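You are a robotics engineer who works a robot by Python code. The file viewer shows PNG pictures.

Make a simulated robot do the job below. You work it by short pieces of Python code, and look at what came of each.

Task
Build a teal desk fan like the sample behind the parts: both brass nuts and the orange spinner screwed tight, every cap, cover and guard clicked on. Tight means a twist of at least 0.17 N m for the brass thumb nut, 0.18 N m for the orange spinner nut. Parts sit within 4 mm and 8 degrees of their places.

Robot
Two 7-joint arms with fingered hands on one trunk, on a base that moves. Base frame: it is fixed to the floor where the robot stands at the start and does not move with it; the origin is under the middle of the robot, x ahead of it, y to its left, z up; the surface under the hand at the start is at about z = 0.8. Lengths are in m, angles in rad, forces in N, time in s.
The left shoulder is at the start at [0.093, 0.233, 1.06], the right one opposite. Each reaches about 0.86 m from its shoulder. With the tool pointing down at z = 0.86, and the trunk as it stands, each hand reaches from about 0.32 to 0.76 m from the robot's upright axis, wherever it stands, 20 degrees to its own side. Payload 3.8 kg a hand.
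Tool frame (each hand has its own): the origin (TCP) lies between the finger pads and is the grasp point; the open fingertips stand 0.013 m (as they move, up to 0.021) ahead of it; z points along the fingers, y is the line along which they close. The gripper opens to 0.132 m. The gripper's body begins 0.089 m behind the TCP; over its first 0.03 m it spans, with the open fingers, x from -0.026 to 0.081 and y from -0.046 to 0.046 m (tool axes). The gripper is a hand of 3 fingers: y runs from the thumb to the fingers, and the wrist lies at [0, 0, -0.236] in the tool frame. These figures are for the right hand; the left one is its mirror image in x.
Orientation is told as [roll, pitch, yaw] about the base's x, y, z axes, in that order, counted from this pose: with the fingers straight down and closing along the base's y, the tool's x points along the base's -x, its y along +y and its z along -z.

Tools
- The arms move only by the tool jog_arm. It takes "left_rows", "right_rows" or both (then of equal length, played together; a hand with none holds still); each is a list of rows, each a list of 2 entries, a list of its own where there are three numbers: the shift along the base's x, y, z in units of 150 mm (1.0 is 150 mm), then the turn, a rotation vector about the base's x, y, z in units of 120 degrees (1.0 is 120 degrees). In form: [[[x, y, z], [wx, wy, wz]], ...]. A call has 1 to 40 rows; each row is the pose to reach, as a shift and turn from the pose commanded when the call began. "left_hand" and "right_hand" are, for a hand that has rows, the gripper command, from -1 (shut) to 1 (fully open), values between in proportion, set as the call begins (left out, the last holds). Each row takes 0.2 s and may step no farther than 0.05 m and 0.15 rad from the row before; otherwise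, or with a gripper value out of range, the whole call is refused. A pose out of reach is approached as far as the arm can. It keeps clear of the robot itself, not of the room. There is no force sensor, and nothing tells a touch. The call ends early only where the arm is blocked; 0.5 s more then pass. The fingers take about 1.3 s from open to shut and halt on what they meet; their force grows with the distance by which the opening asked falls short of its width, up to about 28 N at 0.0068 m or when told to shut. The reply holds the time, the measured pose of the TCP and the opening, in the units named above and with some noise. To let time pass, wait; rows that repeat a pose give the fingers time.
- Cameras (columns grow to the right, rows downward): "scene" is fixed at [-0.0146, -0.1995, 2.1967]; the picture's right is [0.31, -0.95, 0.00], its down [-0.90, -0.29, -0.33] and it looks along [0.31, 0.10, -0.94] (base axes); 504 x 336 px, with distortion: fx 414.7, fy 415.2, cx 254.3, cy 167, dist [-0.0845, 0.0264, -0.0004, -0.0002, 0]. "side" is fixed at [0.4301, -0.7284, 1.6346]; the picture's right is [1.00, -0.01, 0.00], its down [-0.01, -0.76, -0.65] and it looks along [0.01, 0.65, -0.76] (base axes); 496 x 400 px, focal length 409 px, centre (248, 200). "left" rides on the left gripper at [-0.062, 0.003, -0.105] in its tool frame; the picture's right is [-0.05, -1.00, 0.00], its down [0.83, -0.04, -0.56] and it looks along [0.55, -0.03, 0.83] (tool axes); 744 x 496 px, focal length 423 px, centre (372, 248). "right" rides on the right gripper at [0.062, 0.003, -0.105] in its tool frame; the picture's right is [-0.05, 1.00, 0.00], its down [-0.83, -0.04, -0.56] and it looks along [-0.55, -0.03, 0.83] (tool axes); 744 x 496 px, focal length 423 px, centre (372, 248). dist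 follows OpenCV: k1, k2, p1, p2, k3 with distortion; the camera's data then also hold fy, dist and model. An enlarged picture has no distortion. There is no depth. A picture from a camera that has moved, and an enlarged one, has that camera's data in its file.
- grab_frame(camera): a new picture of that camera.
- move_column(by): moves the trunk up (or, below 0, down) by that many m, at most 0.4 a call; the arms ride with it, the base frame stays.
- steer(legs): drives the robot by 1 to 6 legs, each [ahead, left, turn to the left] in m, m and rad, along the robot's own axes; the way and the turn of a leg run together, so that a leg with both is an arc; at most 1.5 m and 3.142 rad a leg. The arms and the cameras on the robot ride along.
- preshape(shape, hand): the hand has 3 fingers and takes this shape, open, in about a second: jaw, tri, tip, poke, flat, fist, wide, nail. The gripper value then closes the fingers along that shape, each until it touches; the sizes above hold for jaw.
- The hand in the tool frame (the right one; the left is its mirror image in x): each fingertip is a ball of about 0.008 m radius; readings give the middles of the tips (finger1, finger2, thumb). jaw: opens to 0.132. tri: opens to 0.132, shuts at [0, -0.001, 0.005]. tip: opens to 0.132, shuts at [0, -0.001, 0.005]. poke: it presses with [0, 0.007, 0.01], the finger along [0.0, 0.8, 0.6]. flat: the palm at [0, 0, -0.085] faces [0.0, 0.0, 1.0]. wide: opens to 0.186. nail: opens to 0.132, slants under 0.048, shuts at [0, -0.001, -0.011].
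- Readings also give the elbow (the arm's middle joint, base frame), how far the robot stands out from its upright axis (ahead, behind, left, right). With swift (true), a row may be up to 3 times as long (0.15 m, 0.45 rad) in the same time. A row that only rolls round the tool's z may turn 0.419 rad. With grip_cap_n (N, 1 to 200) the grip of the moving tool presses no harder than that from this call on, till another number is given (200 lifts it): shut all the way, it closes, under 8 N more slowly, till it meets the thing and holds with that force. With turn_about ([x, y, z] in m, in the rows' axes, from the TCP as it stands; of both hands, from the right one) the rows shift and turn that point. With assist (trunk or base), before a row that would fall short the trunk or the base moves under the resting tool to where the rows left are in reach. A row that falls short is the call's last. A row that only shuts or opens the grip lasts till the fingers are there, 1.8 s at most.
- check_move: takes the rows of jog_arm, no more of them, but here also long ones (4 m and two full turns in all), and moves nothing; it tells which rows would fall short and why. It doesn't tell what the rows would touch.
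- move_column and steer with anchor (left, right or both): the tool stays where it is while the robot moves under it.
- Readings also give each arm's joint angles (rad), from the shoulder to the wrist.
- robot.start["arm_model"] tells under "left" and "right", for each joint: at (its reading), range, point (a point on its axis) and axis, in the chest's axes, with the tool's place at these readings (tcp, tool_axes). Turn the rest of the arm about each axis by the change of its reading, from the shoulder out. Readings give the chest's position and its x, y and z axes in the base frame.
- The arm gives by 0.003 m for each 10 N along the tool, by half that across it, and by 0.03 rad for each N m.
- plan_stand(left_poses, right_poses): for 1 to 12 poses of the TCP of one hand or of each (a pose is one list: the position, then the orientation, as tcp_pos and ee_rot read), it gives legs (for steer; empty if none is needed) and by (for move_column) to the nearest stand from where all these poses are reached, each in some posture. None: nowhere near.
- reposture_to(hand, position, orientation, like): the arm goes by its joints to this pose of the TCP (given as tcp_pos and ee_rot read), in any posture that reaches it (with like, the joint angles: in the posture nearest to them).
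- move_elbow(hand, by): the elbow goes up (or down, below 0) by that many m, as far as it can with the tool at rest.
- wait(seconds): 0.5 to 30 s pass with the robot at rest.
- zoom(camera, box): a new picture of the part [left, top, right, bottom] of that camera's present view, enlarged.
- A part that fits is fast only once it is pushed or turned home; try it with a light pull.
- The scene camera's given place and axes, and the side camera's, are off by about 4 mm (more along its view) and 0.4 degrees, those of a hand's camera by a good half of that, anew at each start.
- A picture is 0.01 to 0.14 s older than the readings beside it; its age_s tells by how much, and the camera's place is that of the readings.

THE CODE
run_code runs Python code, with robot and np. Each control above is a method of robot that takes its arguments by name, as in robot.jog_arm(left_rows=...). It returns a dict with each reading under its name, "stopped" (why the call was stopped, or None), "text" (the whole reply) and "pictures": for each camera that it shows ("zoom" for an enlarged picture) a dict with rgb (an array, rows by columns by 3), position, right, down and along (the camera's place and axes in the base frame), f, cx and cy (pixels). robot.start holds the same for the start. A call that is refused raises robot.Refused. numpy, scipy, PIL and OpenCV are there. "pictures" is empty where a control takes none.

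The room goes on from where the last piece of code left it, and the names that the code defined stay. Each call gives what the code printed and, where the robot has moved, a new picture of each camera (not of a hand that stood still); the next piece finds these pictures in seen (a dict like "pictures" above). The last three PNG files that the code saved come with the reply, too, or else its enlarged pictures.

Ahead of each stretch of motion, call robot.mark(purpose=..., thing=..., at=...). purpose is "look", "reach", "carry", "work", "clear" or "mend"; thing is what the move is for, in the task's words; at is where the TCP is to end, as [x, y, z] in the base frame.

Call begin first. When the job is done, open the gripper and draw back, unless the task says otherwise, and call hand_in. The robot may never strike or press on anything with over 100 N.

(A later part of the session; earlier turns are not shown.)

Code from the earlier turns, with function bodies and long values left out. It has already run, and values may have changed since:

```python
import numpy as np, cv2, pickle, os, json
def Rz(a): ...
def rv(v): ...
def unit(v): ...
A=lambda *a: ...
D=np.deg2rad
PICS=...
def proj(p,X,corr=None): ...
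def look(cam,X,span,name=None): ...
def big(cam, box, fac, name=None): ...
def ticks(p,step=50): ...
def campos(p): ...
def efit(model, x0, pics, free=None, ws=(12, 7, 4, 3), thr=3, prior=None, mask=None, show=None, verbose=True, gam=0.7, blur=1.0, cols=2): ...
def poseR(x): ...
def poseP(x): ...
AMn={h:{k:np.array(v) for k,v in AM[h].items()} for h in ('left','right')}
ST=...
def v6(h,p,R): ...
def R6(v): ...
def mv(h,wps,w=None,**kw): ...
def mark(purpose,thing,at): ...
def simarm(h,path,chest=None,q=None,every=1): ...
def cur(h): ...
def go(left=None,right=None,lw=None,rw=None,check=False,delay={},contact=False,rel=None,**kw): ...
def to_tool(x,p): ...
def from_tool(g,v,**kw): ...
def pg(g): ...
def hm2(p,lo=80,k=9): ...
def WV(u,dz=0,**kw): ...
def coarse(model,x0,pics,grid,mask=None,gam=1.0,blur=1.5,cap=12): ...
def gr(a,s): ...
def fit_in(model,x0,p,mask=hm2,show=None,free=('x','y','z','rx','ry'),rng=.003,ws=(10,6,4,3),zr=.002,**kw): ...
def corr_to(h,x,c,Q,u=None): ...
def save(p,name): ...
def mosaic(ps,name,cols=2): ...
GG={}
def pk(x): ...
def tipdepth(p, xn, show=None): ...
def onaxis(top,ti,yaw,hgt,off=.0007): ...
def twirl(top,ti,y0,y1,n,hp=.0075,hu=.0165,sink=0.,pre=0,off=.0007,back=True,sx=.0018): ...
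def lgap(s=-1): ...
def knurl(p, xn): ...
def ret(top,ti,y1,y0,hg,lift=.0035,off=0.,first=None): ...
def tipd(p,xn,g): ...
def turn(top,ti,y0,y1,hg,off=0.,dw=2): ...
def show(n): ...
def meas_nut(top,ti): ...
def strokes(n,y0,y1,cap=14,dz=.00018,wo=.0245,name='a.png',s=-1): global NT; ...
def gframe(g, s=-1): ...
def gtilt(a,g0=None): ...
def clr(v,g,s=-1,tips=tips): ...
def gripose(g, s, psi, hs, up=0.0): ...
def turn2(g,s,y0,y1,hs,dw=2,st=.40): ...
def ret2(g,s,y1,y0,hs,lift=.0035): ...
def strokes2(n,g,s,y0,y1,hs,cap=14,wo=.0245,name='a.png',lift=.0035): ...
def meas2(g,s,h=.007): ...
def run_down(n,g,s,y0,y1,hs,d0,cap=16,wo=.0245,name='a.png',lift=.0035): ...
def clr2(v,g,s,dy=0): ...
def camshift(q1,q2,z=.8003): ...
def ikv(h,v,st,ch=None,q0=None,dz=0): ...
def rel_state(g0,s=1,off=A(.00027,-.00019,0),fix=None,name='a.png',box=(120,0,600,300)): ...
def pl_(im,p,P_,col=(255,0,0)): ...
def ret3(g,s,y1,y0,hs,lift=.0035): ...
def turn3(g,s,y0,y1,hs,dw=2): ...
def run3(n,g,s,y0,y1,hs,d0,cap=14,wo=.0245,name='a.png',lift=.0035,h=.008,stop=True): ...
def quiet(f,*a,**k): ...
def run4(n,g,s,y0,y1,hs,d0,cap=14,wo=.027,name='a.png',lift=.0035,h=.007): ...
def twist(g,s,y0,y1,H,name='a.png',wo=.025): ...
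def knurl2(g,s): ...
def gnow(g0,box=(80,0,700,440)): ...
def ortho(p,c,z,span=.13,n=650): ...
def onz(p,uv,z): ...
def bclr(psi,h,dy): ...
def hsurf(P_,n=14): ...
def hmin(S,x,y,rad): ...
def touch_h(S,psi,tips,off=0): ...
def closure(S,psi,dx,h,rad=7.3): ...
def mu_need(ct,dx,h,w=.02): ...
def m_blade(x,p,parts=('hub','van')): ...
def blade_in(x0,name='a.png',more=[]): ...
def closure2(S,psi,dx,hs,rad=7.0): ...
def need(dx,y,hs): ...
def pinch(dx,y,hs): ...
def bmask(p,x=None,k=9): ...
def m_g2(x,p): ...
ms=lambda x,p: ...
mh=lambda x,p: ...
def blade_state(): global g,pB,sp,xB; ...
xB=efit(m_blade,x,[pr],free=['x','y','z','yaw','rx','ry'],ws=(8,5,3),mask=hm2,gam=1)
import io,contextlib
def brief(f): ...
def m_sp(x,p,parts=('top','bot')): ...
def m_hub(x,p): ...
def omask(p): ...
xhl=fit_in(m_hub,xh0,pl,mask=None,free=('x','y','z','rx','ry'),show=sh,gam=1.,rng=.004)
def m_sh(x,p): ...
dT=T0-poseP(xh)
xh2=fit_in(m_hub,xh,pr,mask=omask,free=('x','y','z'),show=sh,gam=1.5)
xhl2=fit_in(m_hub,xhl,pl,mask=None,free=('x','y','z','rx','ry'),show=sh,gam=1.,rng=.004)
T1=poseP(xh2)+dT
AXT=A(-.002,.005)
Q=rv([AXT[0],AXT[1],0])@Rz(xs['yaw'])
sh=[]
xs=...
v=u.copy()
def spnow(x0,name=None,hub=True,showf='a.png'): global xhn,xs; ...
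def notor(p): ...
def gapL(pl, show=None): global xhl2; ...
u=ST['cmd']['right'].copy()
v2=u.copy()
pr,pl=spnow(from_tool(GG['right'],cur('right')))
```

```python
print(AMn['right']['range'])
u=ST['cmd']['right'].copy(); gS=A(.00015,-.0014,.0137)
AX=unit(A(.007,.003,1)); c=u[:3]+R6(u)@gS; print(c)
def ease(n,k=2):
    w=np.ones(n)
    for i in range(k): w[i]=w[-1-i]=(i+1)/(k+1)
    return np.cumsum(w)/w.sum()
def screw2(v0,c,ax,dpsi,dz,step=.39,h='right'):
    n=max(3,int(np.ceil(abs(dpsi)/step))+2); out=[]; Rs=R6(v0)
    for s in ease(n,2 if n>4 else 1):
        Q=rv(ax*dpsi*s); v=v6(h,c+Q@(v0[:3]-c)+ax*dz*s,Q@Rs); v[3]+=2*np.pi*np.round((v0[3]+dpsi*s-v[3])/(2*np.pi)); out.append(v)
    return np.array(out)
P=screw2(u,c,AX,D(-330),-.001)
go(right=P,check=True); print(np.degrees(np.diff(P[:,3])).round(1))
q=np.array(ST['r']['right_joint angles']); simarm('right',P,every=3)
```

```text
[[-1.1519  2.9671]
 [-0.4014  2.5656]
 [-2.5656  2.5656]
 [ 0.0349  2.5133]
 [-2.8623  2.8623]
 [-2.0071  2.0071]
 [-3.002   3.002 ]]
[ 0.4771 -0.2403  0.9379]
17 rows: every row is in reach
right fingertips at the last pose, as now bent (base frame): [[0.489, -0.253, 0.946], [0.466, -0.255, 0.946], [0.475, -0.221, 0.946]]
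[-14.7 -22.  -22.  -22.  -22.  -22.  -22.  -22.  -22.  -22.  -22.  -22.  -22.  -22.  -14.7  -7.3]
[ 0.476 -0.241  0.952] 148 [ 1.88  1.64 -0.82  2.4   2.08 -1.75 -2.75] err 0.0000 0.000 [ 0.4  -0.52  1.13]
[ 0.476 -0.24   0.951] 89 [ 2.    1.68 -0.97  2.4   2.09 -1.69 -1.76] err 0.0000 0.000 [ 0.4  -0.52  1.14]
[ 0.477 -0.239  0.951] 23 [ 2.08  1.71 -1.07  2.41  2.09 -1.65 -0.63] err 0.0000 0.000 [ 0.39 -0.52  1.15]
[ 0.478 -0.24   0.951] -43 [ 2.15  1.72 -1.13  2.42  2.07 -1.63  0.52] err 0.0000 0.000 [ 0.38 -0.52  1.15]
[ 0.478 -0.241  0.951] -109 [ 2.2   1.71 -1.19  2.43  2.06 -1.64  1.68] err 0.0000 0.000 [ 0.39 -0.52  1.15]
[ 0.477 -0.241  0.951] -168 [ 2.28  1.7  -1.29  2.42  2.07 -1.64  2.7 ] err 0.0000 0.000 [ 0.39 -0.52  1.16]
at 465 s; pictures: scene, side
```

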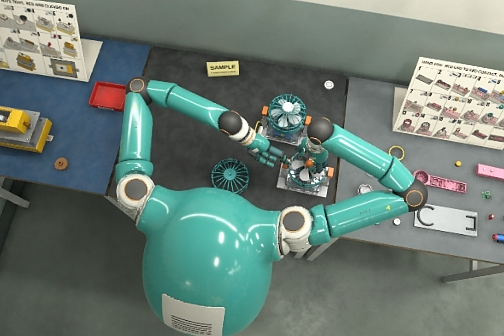

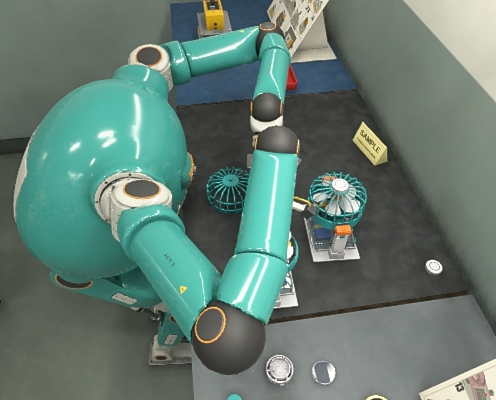

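```python
def roll_mv(P,w=None,**kw):
    try: return mv('right',P,w,**kw)
    except robot.Refused as e:
        print('refused:',str(e)[:160]); return mv('right',P,w,swift=True,**kw)
mark('work','orange spinner nut',P[-1])
x_pre=dict(xs)
r=roll_mv(P,contact='right')
pr,pl=spnow(from_tool(GG['right'],cur('right'))); gapL(pl)
```

```text
t 468.8 right p [ 0.4771 -0.2402  0.9509] yaw -174.85 tilt [-1.15  0.48] | meas-cmd mm [-0.   1.2  0.2] deg [0.22 0.15 0.17] | w 0.0165 tips [[0.0124, 0.0123, 0.0051], [-0.012, 0.0128, 0.0053], [0.0, -0.0199, 0.0039]] q [2.21, 1.695, -1.201, 2.417, 2.075, -1.655, 2.838]
{'x': 0.47659, 'y': -0.23887, 'z': 0.9365, 'yaw': 1.02003, 'rx': -0.00385, 'ry': 0.01043} med res 0.32 px, inl 0.92 n 50 sd [0.18 0.1  0.44 8.52 7.21 4.54]
in hand mm [-0.24 -1.61 14.35] axis tilt deg [0.04 0.94] x-axis [ 0.5976 -0.8017 -0.0127]
gap (both flanks, near rim) mm [np.float64(1.5), None] hub [ 0.4773 -0.2352  0.9345]
at 469 s; pictures: scene, right, side, a.png
```

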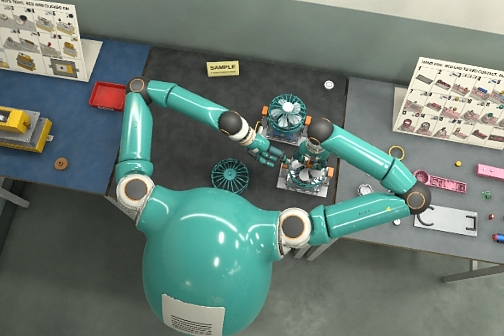

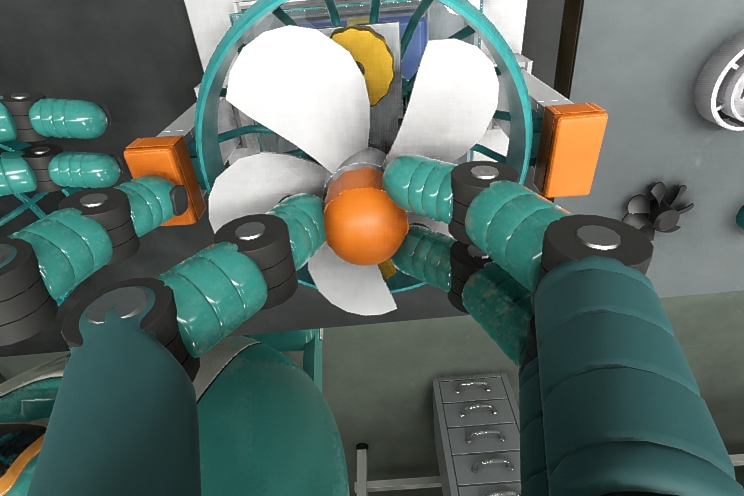

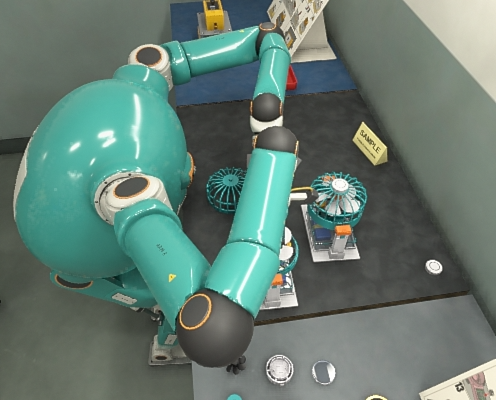

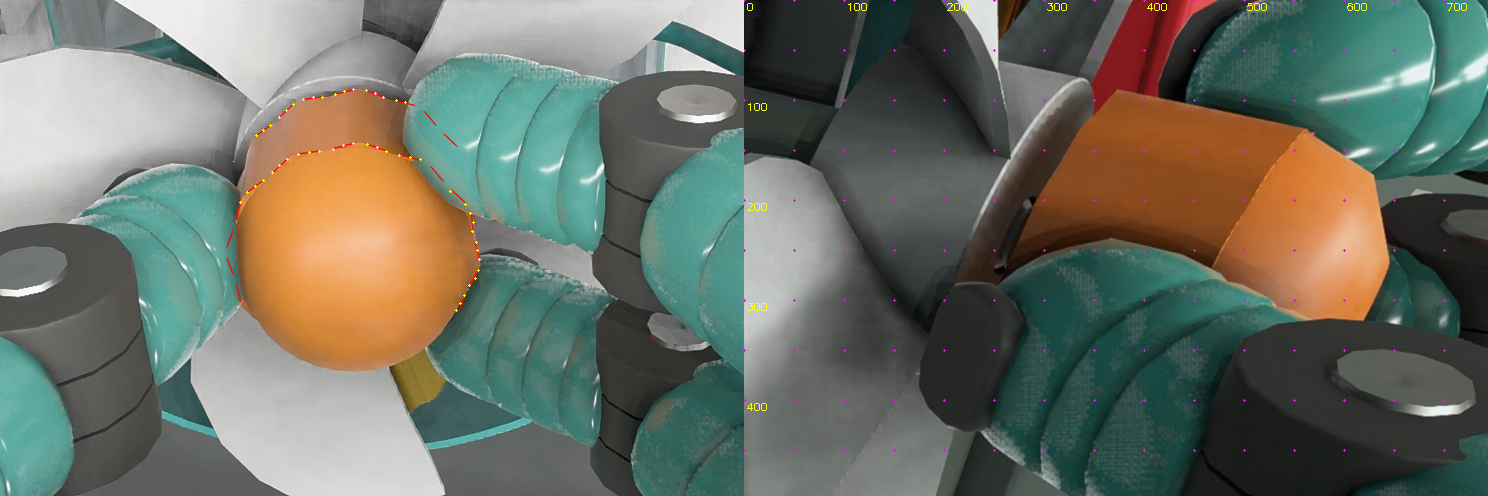

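```python
print(xB)
u=ST['cmd']['right'].copy(); c=u[:3]+R6(u)@gS; print(c)
P=screw2(u,c,AX,D(332),.0012); n=len(P)
P[:,2]+=.0015*np.clip(np.minimum(np.arange(n)+1,n-1-np.arange(n))/2,0,1)
P=np.vstack([u[None],P])
mark('work','orange spinner nut',P[-1])
r=roll_mv(P,.034); ST['con']['right']=False
pr,pl=spnow(dict(xs)); gapL(pl)
pb=big('right',[180,0,580,330],2,'r_bl1'); save(pb,'b.png')
```

```text
{'rx': np.float64(0.003805621233137294), 'ry': np.float64(0.0010076936516554198), 'x': np.float64(0.4753381352483636), 'y': np.float64(-0.2390302831933644), 'z': np.float64(0.9217104124563867), 'yaw': np.float64(-1.0716184441605303)}
[ 0.4771 -0.2403  0.9369]
t 473.7 right p [ 0.476  -0.2409  0.9516] yaw 157.18 tilt [-1.09  0.78] | meas-cmd mm [-1.1  0.6 -0.3] deg [ 0.42  0.21 -0.11] | w 0.0349 tips [[0.0122, 0.0253, 0.0048], [-0.0124, 0.0251, 0.0054], [-0.0001, -0.0262, 0.0043]] q [1.847, 1.632, -0.778, 2.403, 2.077, -1.756, -2.904]
{'x': 0.47619, 'y': -0.24024, 'z': 0.93708, 'yaw': 1.01563, 'rx': -0.00212, 'ry': -0.00308} med res 0.30 px, inl 0.96 n 78 sd [0.09 0.06 0.2  5.95 3.9  3.72]
in hand mm [ 0.04 -1.03 14.54] axis tilt deg [-0.51  1.27] x-axis [ 0.1562 -0.9874 -0.0232]
gap (both flanks, near rim) mm [np.float64(2.1), np.float64(1.95)] hub [ 0.4771 -0.2352  0.9342]
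at 474 s; pictures: scene, right, side, a.png, b.png
```

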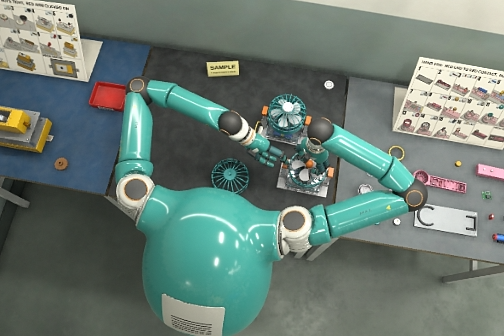

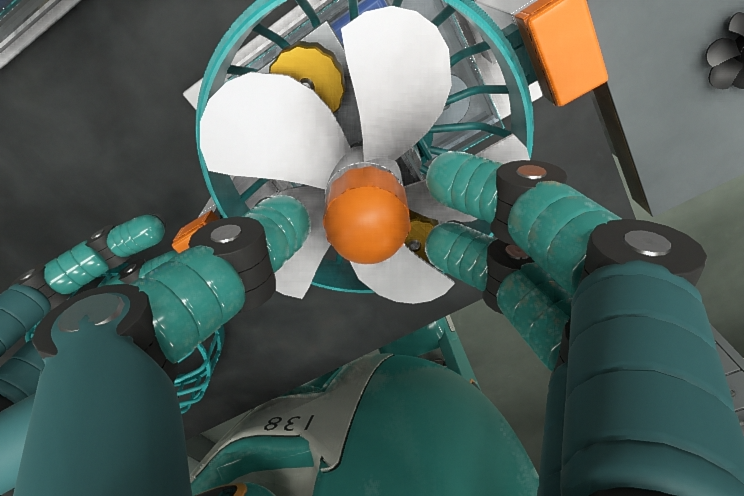

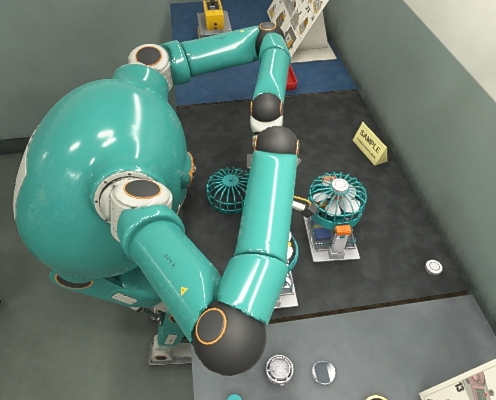

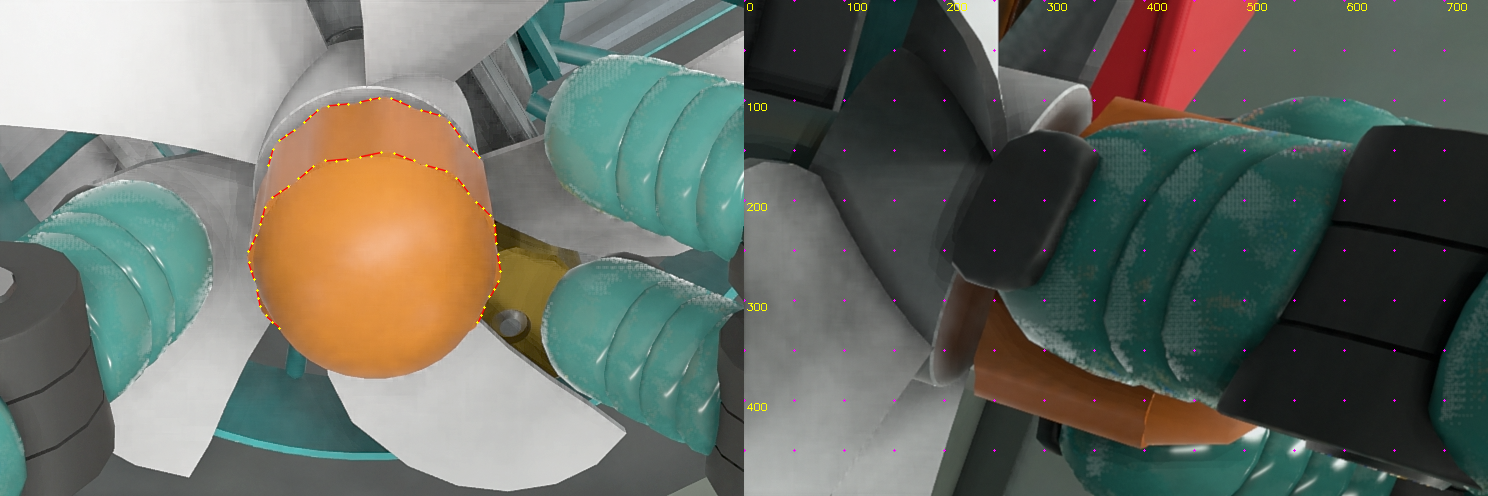

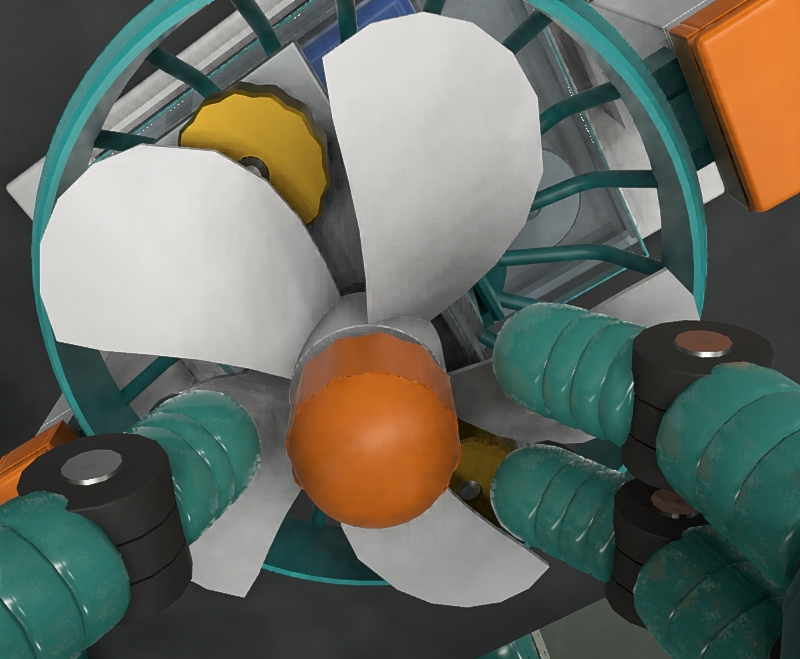

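```python
def corners(pl):
    m=cv2.morphologyEx(notor(pl),cv2.MORPH_OPEN,np.ones((3,3))); n,lab,st,_=cv2.connectedComponentsWithStats(m); m=np.isin(lab,[i for i in range(1,n) if st[i,4]>300])
    yy,xx=np.nonzero(m); Pp=np.c_[xx,yy]+.5; c=poseP(xhl); a=proj(pl,c+A(0,0,.001))-proj(pl,c); d=unit(np.cross(A(0,0,1),campos(pl)-c)); b=proj(pl,c+d*.001)-proj(pl,c)
    L=np.linalg.solve(np.c_[a,b],(Pp-proj(pl,c)).T).T; out=[]
    for s in (-1,1):
        k=s*L[:,1]; 
        if k.max()>10.5: e=L[k>k.max()-1.3]; out.append((round(float(e[:,0].min()),2),round(float(s*k.max()),1)))
    print('spinner bottom corners (axial, lateral) mm',out); return out
corners(pl)
def stroke(deg,dz,cap,dw=2,step=.39):
    u=ST['cmd']['right'].copy(); c=u[:3]+R6(u)@gS
    P=screw2(u,c,AX,-D(deg),dz,step); P=np.vstack([np.tile(u,(dw,1)),P]) if dw else P
    mark('work','orange spinner nut',P[-1]); return roll_mv(P,0,grip_cap_n=cap,contact='right')
def back(deg,dz):
    u=ST['cmd']['right'].copy(); c=u[:3]+R6(u)@gS
    P=screw2(u,c,AX,D(deg),dz); n=len(P)
    P[:,2]+=.0015*np.clip(np.minimum(np.arange(n)+1,n-1-np.arange(n))/2,0,1)
    P=np.vstack([u[None],P]); mark('work','orange spinner nut',P[-1]); r=roll_mv(P,.034); ST['con']['right']=False; return r
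r=stroke(332,-.0006,18)
pl1=look('left',T1,.06); corners(pl1); pb1=big('right',[180,0,580,330],2)
r=back(332,.0006)
pr,pl=spnow(dict(xs,yaw=xs['yaw']+D(28)-D(30))); corners(pl)
mosaic([pl1,pb1],'b.png')
```

```text
spinner bottom corners (axial, lateral) mm [(-9.42, -17.8), (1.69, 13.0)]
t 478.6 right p [ 0.4752 -0.2414  0.9511] yaw -175.08 tilt [-1.3   0.09] | meas-cmd mm [-1.3 -0.3  0.1] deg [-0.26 -0.14 -0.21] | w 0.0178 tips [[0.0117, 0.0141, 0.0047], [-0.0116, 0.0146, 0.005], [0.001, -0.0182, 0.0039]] q [2.197, 1.695, -1.187, 2.424, 2.072, -1.656, 2.848]
spinner bottom corners (axial, lateral) mm [(-8.58, -17.9)]
t 483.5 right p [ 0.476  -0.2405  0.9514] yaw 157.08 tilt [-1.29  0.78] | meas-cmd mm [ 0.1  0.6 -0.4] deg [-0.17 -0.33 -0.01] | w 0.0336 tips [[0.0126, 0.0253, 0.0044], [-0.0121, 0.0246, 0.0058], [0.0, -0.0259, 0.0037]] q [1.885, 1.634, -0.808, 2.4, 2.086, -1.759, -2.899]
{'x': 0.47639, 'y': -0.24083, 'z': 0.93536, 'yaw': 0.99305, 'rx': -0.00025, 'ry': -0.00478} med res 0.29 px, inl 0.96 n 78 sd [0.08 0.06 0.18 6.27 4.04 3.69]
in hand mm [ 0.54 -0.32 16.03] axis tilt deg [-0.47  1.58] x-axis [ 0.1767 -0.9839 -0.0286]
spinner bottom corners (axial, lateral) mm [(-8.94, -17.9), (0.96, 12.4)]
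at 483 s; pictures: scene, side, a.png, b.png
```

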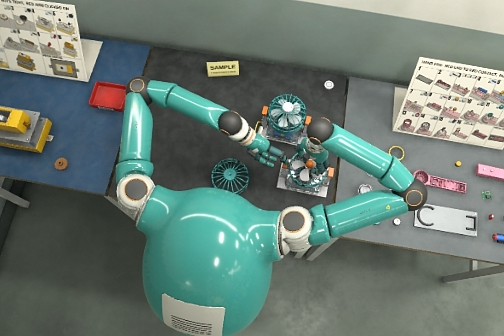

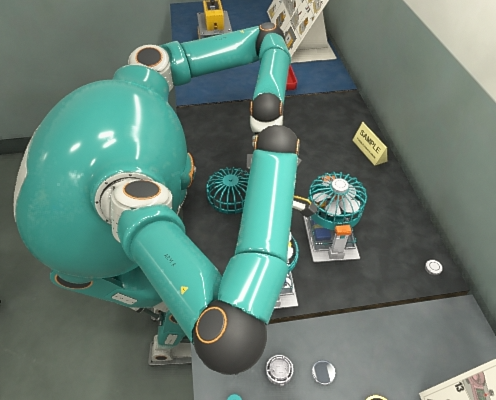

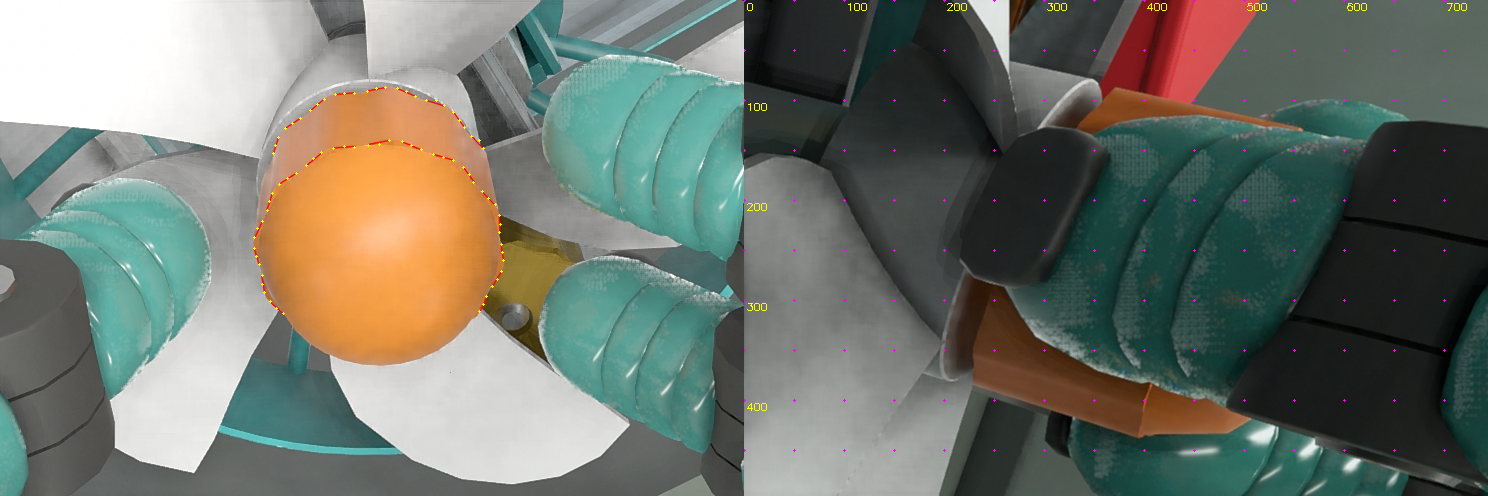

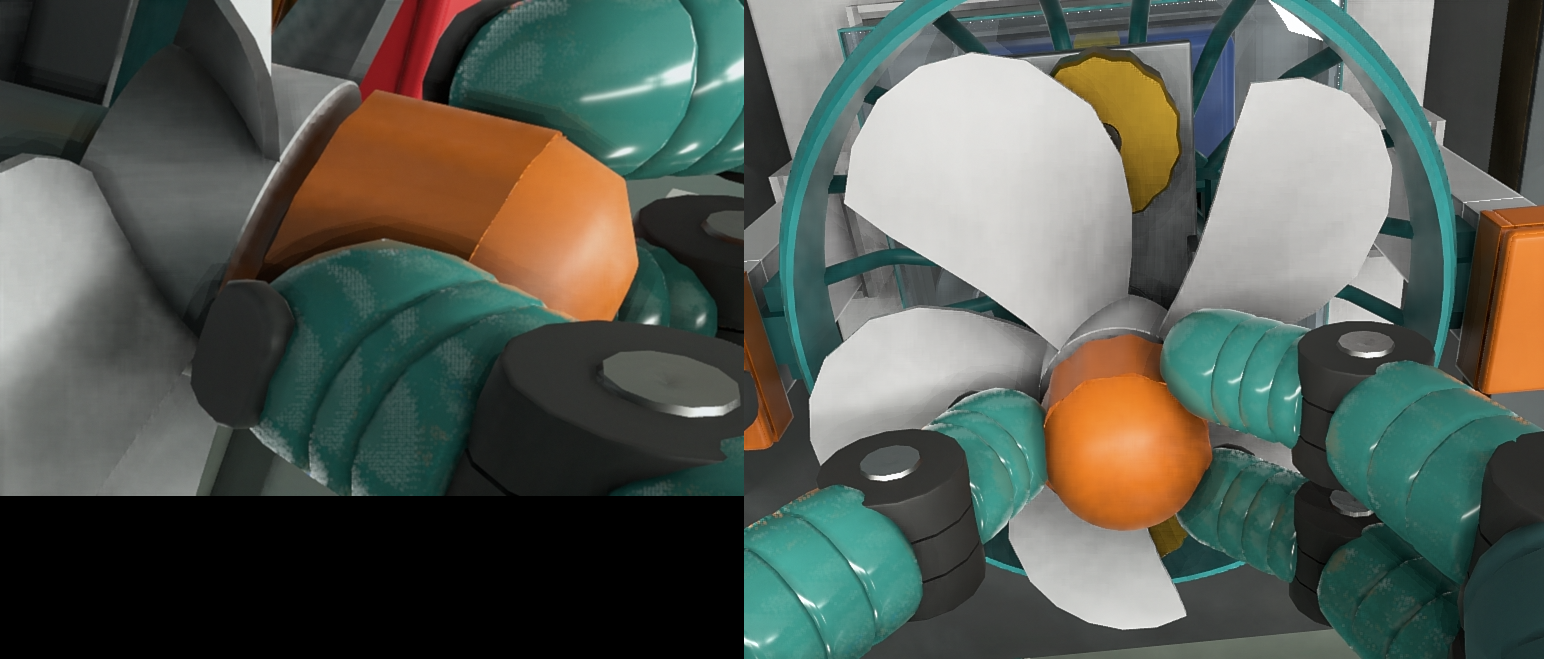

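```python
r=stroke(332,-.0011,18)
pl1=look('left',T1,.06); pb1=big('right',[180,0,580,330],2)
r=back(332,.0003)
pr,pl=spnow(dict(xs,z=xs['z']-.0008)); corners(pl)
mosaic([pl1,pb1],'b.png')
```

```text
t 488.3 right p [ 0.4764 -0.2405  0.9511] yaw -174.98 tilt [-1.5   0.52] | meas-cmd mm [-0.1  0.2  0.8] deg [-0.06 -0.17  0.31] | w 0.0166 tips [[0.0125, 0.0149, 0.0044], [-0.0116, 0.0149, 0.0047], [0.0002, -0.0189, 0.0035]] q [2.173, 1.686, -1.155, 2.414, 2.075, -1.669, 2.85]
t 493.2 right p [ 0.4762 -0.2403  0.951 ] yaw 157.22 tilt [-1.28  0.77] | meas-cmd mm [0.3 0.4 0.7] deg [ 0.23  0.01 -0.01] | w 0.0338 tips [[0.013, 0.0247, 0.0048], [-0.0118, 0.0247, 0.0062], [-0.0002, -0.0271, 0.0042]] q [1.848, 1.627, -0.777, 2.402, 2.073, -1.763, -2.901]
{'x': 0.47545, 'y': -0.24031, 'z': 0.9353, 'yaw': 0.97352, 'rx': -0.00351, 'ry': -0.00366} med res 0.37 px, inl 0.89 n 76 sd [0.09 0.07 0.2  6.58 4.61 4.09]
in hand mm [-0.59 -0.13 15.72] axis tilt deg [-0.49  1.38] x-axis [ 0.1983 -0.9798 -0.0252]
spinner bottom corners (axial, lateral) mm [(-8.69, -18.1), (0.46, 12.8)]
at 493 s; pictures: scene, side, a.png, b.png
```

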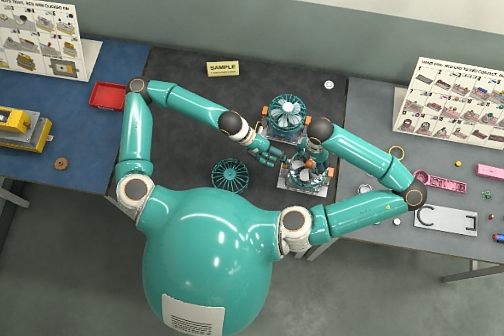

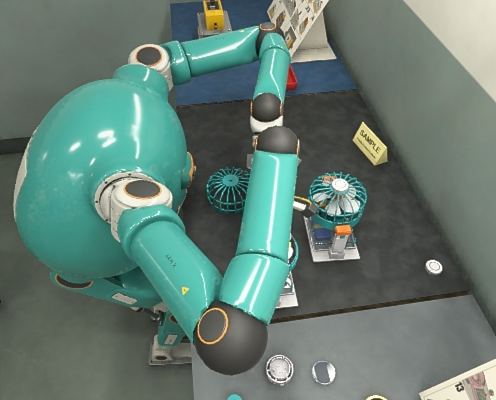

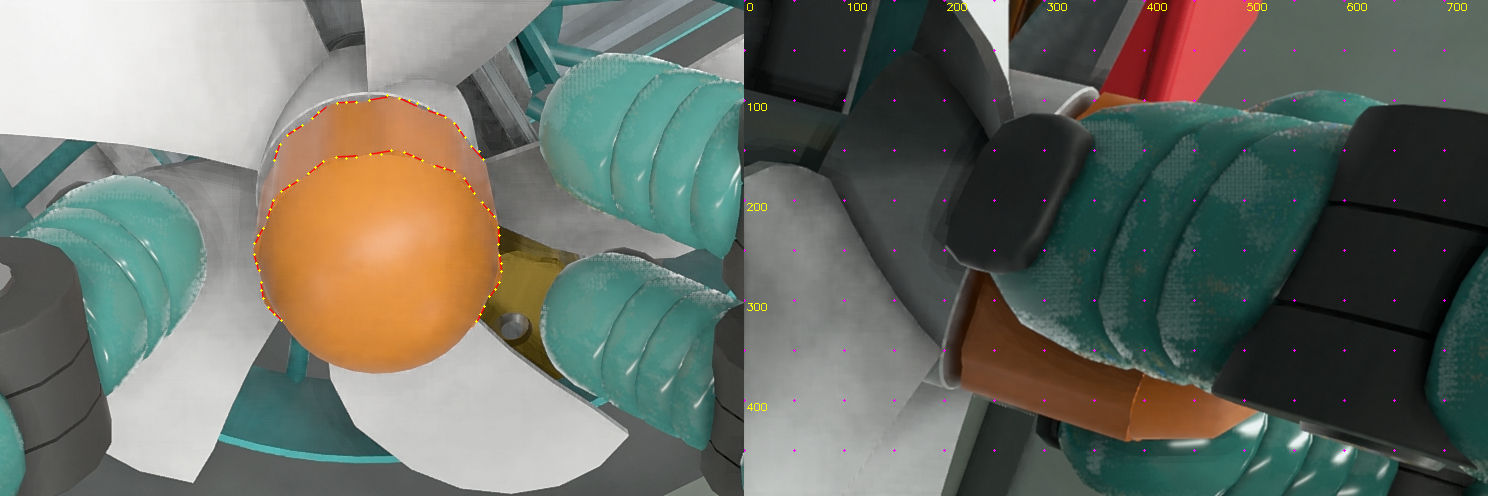

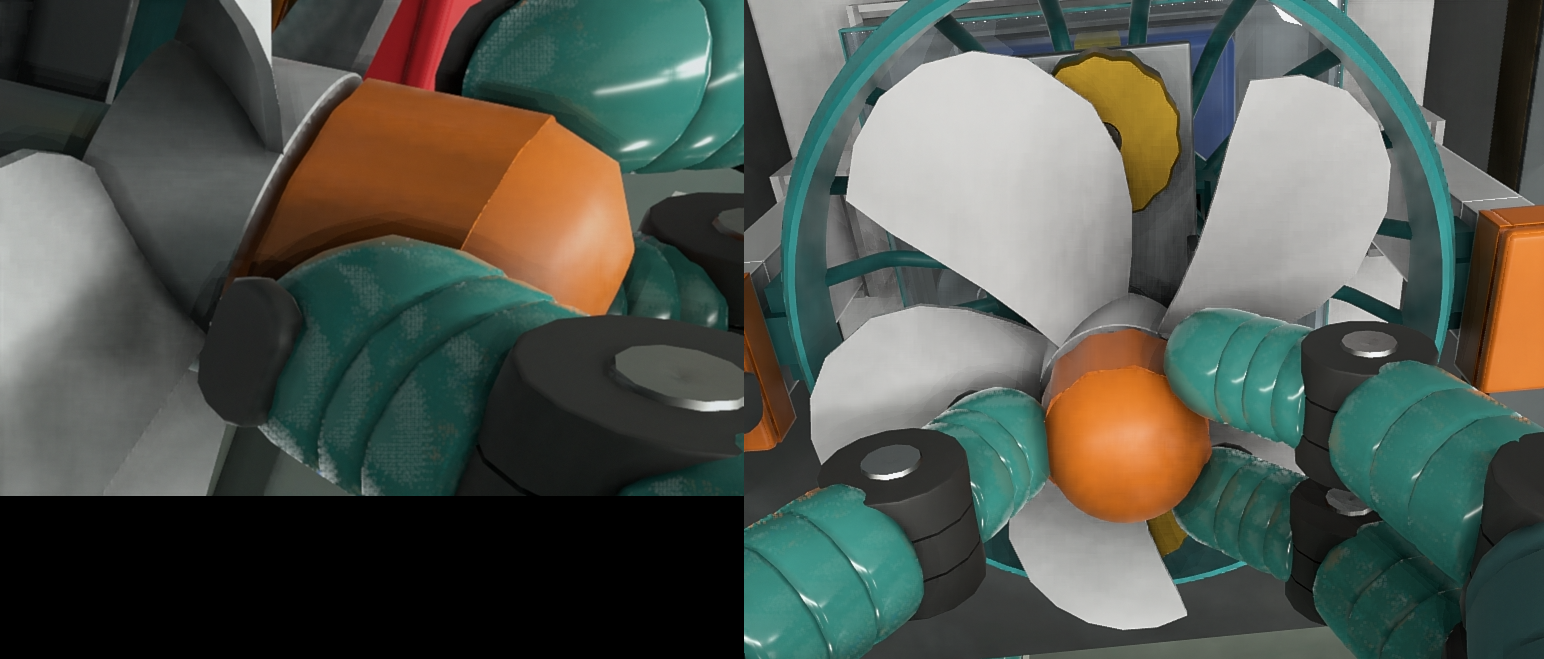

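```python
u=ST['cmd']['right'].copy(); v=u.copy(); v[:3]+=R6(u)@A(-.0006,.0009,0); v[2]-=.0015
mark('work','orange spinner nut',v)
r=mv('right',v[None])
r=stroke(260,-.0006,200)
def spyaw(name=None):
    global xs
    pr=look('right',T1+A(0,0,-.003),.07,name); sh=[]; x0=from_tool(GG['right'],cur('right')); best=None
    x=coarse(m_sp,x0,[pr],dict(x=gr(.002,.0002),y=gr(.002,.0002),z=gr(.002,.001),yaw=gr(D(15),D(2.5))),hm2,gam=.7)
    xs=efit(m_sp,x,[pr],free=['x','y','z','yaw'],ws=(5,4,3),mask=hm2,show=sh,prior=dict(z=.001,yaw=.3),verbose=False)
    g=to_tool(xs,pr); ih=np.degrees(np.arctan2(g[1][1,0],g[1][0,0])); print('spinner',poseP(xs),'yaw mod30 %.1f'%(np.degrees(xs['yaw'])%30),'in-hand yaw mod30 %.1f'%(ih%30),'pos',(g[0]*1000).round(1)); return sh[0],g
GG['right']=to_tool(xs,pr); GG['right']=(A(0,-.001,.015),GG['right'][1]); print(np.degrees(np.arctan2(GG['right'][1][1,0],GG['right'][1][0,0]))%30)
s1,g=spyaw(); mosaic([s1,ticks(look('left',T1-A(0,0,.005),.05))],'a.png')
```

```text
t 493.9 right p [ 0.4753 -0.2409  0.9495] yaw 157.22 tilt [-1.28  0.77] | meas-cmd mm [-0.3  0.2  0.1] deg [ 0.06  0.02 -0.02] | w 0.0338 tips [[0.013, 0.0247, 0.0048], [-0.0118, 0.0247, 0.0062], [-0.0002, -0.0271, 0.0042]] q [1.843, 1.634, -0.775, 2.41, 2.073, -1.756, -2.901]
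t 498.2 right p [ 0.4755 -0.2417  0.9489] yaw -102.98 tilt [-0.29 -0.82] | meas-cmd mm [-1.4 -1.4  0. ] deg [-0.19  0.05 -0.07] | w 0.0187 tips [[0.0118, 0.0129, 0.0055], [-0.0116, 0.0124, 0.0046], [0.0004, -0.0194, 0.0033]] q [2.087, 1.71, -1.07, 2.44, 2.061, -1.649, 1.59]
11.440204034176574
spinner [ 0.475  -0.2411  0.935 ] yaw mod30 8.8 in-hand yaw mod30 8.2 pos [ 0.5 -0.9 13.9]
at 498 s; pictures: scene, right, side, a.png
```

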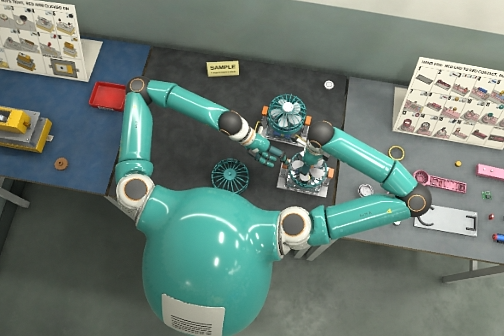

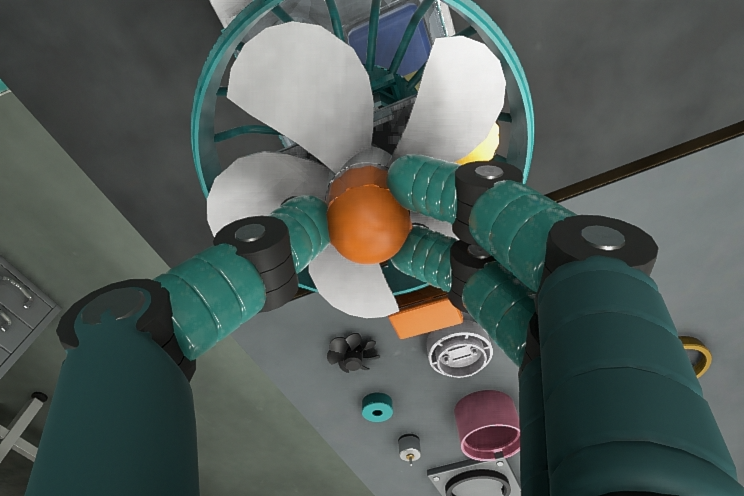

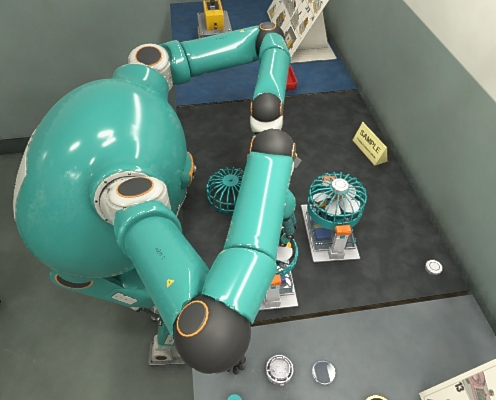

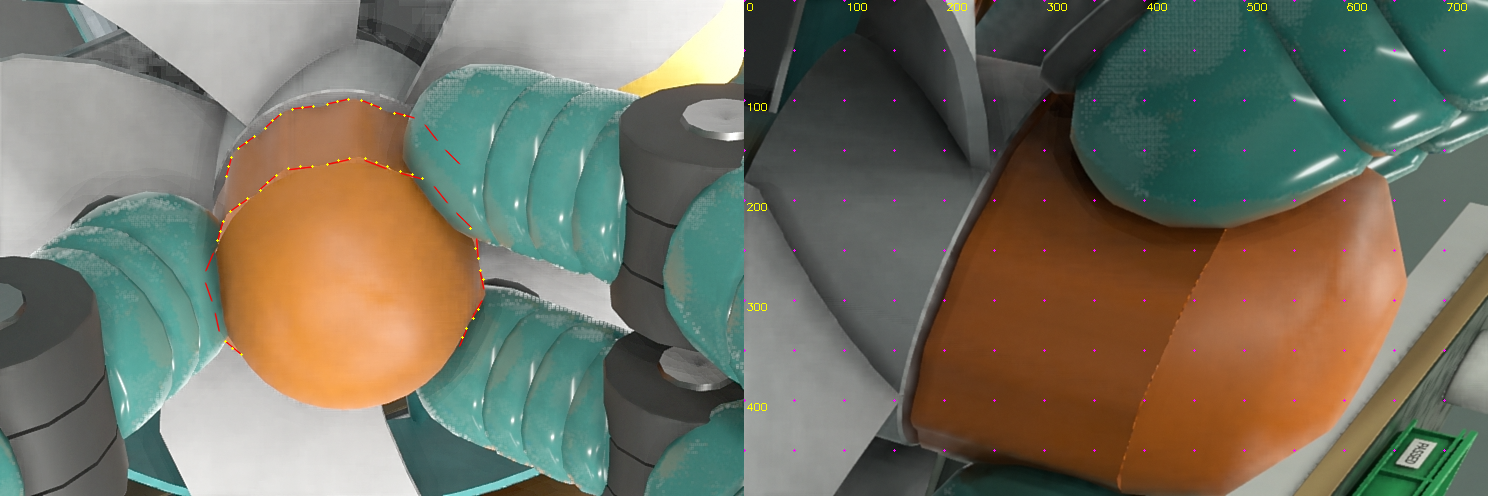

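```python
GG['right']=g
def stroke_on(deg,dz,step=.3):
    u=ST['cmd']['right'].copy(); c=u[:3]+R6(u)@gS
    P=screw2(u,c,AX,-D(deg),dz,step); mark('work','orange spinner nut',P[-1]); return roll_mv(P,None,contact='right')
r=stroke_on(74,-.0002)
s1,g=spyaw(); mosaic([s1,ticks(look('left',T1-A(0,0,.005),.05))],'a.png')
```

```text
t 500.0 right p [ 0.4751 -0.2409  0.9479] yaw -177.01 tilt [-1.44  0.14] | meas-cmd mm [-0.7  0.2 -0.8] deg [-0.23 -0.11 -0.11] | w 0.0187 tips [[0.0118, 0.0129, 0.0055], [-0.0116, 0.0124, 0.0046], [0.0004, -0.0194, 0.0033]] q [2.169, 1.695, -1.162, 2.429, 2.066, -1.655, 2.885]
spinner [ 0.4756 -0.2404  0.9343] yaw mod30 24.6 in-hand yaw mod30 8.4 pos [ 0.6 -0.8 13.6]
at 500 s; pictures: scene, right, side, a.png
```

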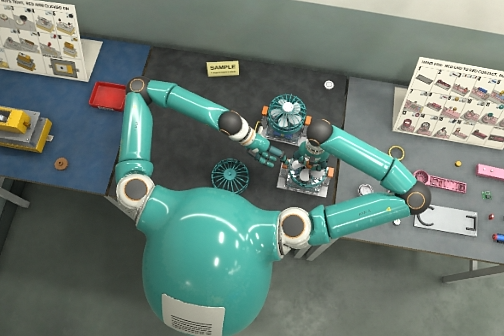

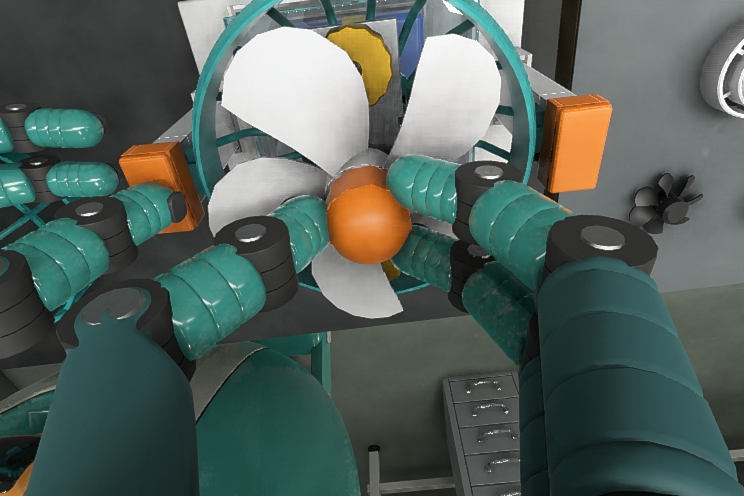

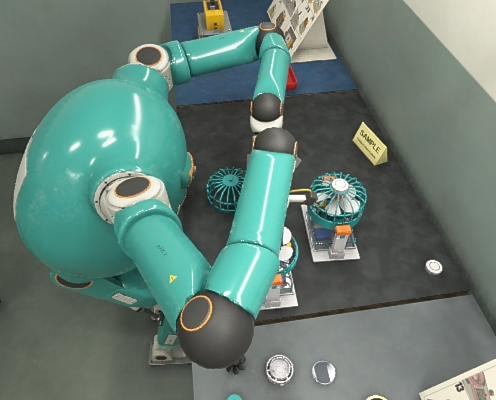

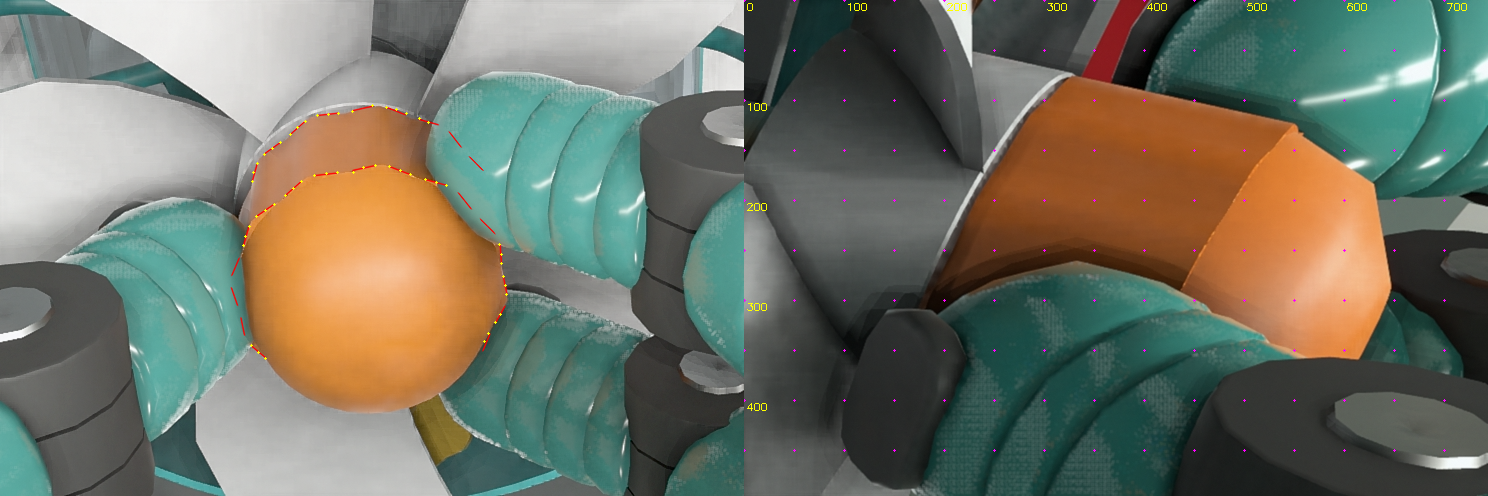

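```python
r=back(205,.0004)
GG['right']=(A(0,-.001,.014),GG['right'][1]); s0,g=spyaw(); GG['right']=g; y0=xs['yaw']
pb=big('right',[180,0,580,330],2,'r_bl2')
mosaic([s0,ticks(look('left',T1-A(0,0,.005),.05))],'a.png')
```

```text
t 503.8 right p [ 0.4752 -0.2384  0.9499] yaw 28.27 tilt [0.8  0.85] | meas-cmd mm [-0.4  0.8  1.3] deg [ 0.1  -0.03 -0.3 ] | w 0.0354 tips [[0.0123, 0.0255, 0.0051], [-0.0115, 0.0252, 0.0054], [0.0002, -0.0262, 0.0052]] q [1.986, 1.693, -0.949, 2.416, 2.087, -1.672, -0.702]
spinner [ 0.4757 -0.241   0.9344] yaw mod30 24.5 in-hand yaw mod30 3.7 pos [ 0.7 -2.8 15.5]
at 504 s; pictures: scene, right, side, a.png
```

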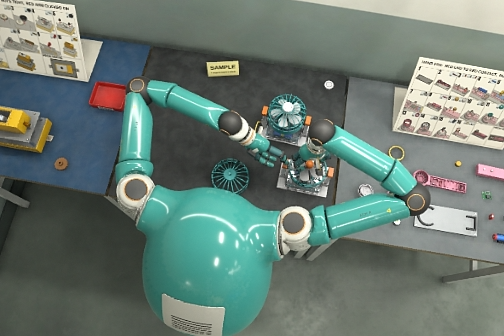

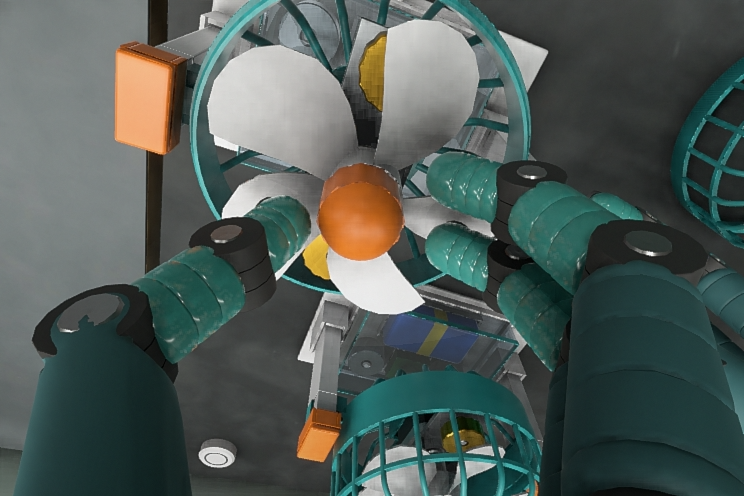

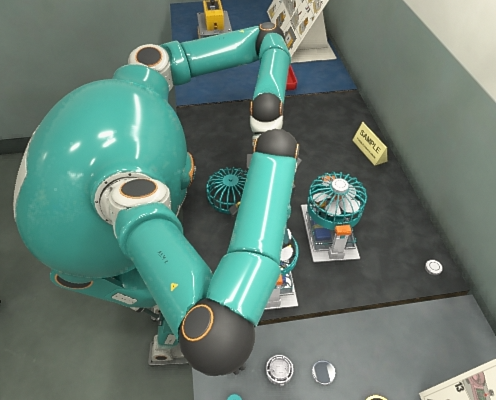

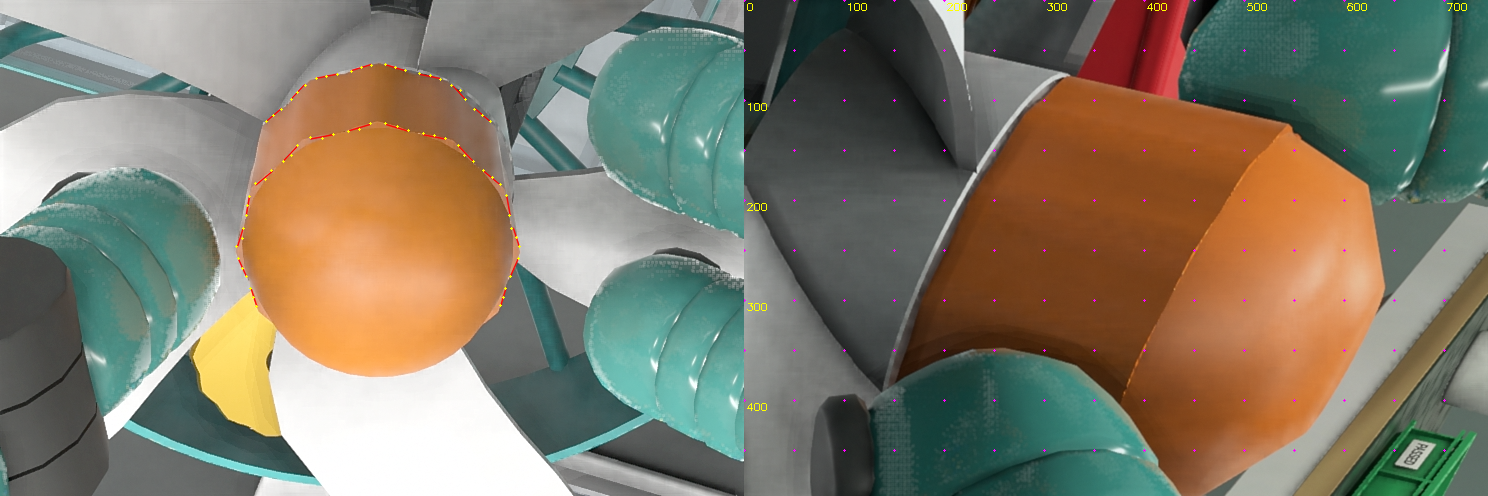

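```python
gS=A(.0004,-.0009,.014)
u=ST['cmd']['right'].copy(); v=u.copy(); v[:3]+=R6(u)@A(.0003,-.0018,0); v[2]-=.0009
mark('work','orange spinner nut',v)
r=mv('right',v[None])
r=stroke(45,0,200,dw=3,step=.2)
GG['right']=(gS,GG['right'][1])
s1,g=spyaw(); mosaic([s1,ticks(look('left',T1-A(0,0,.005),.05))],'a.png')
```

```text
t 504.2 right p [ 0.4757 -0.24    0.9488] yaw 28.25 tilt [0.78 0.83] | meas-cmd mm [-0.4  0.3 -1. ] deg [-0.1  -0.07 -0.1 ] | w 0.0354 tips [[0.0123, 0.0255, 0.0051], [-0.0115, 0.0252, 0.0054], [0.0002, -0.0262, 0.0052]] q [1.979, 1.698, -0.953, 2.416, 2.082, -1.669, -0.707]
t 507.1 right p [ 0.4756 -0.2406  0.948 ] yaw -16.80 tilt [ 1.07 -0.06] | meas-cmd mm [-0.7 -0.4 -0.8] deg [-0.05  0.26 -0.08] | w 0.0184 tips [[0.0122, 0.0126, 0.0053], [-0.0118, 0.0125, 0.0047], [0.0001, -0.0206, 0.0027]] q [1.99, 1.712, -0.962, 2.428, 2.075, -1.653, 0.075]
spinner [ 0.475  -0.242   0.9329] yaw mod30 12.7 in-hand yaw mod30 0.5 pos [ 0.1 -1.7 15.1]
at 507 s; pictures: scene, right, side, a.png
```

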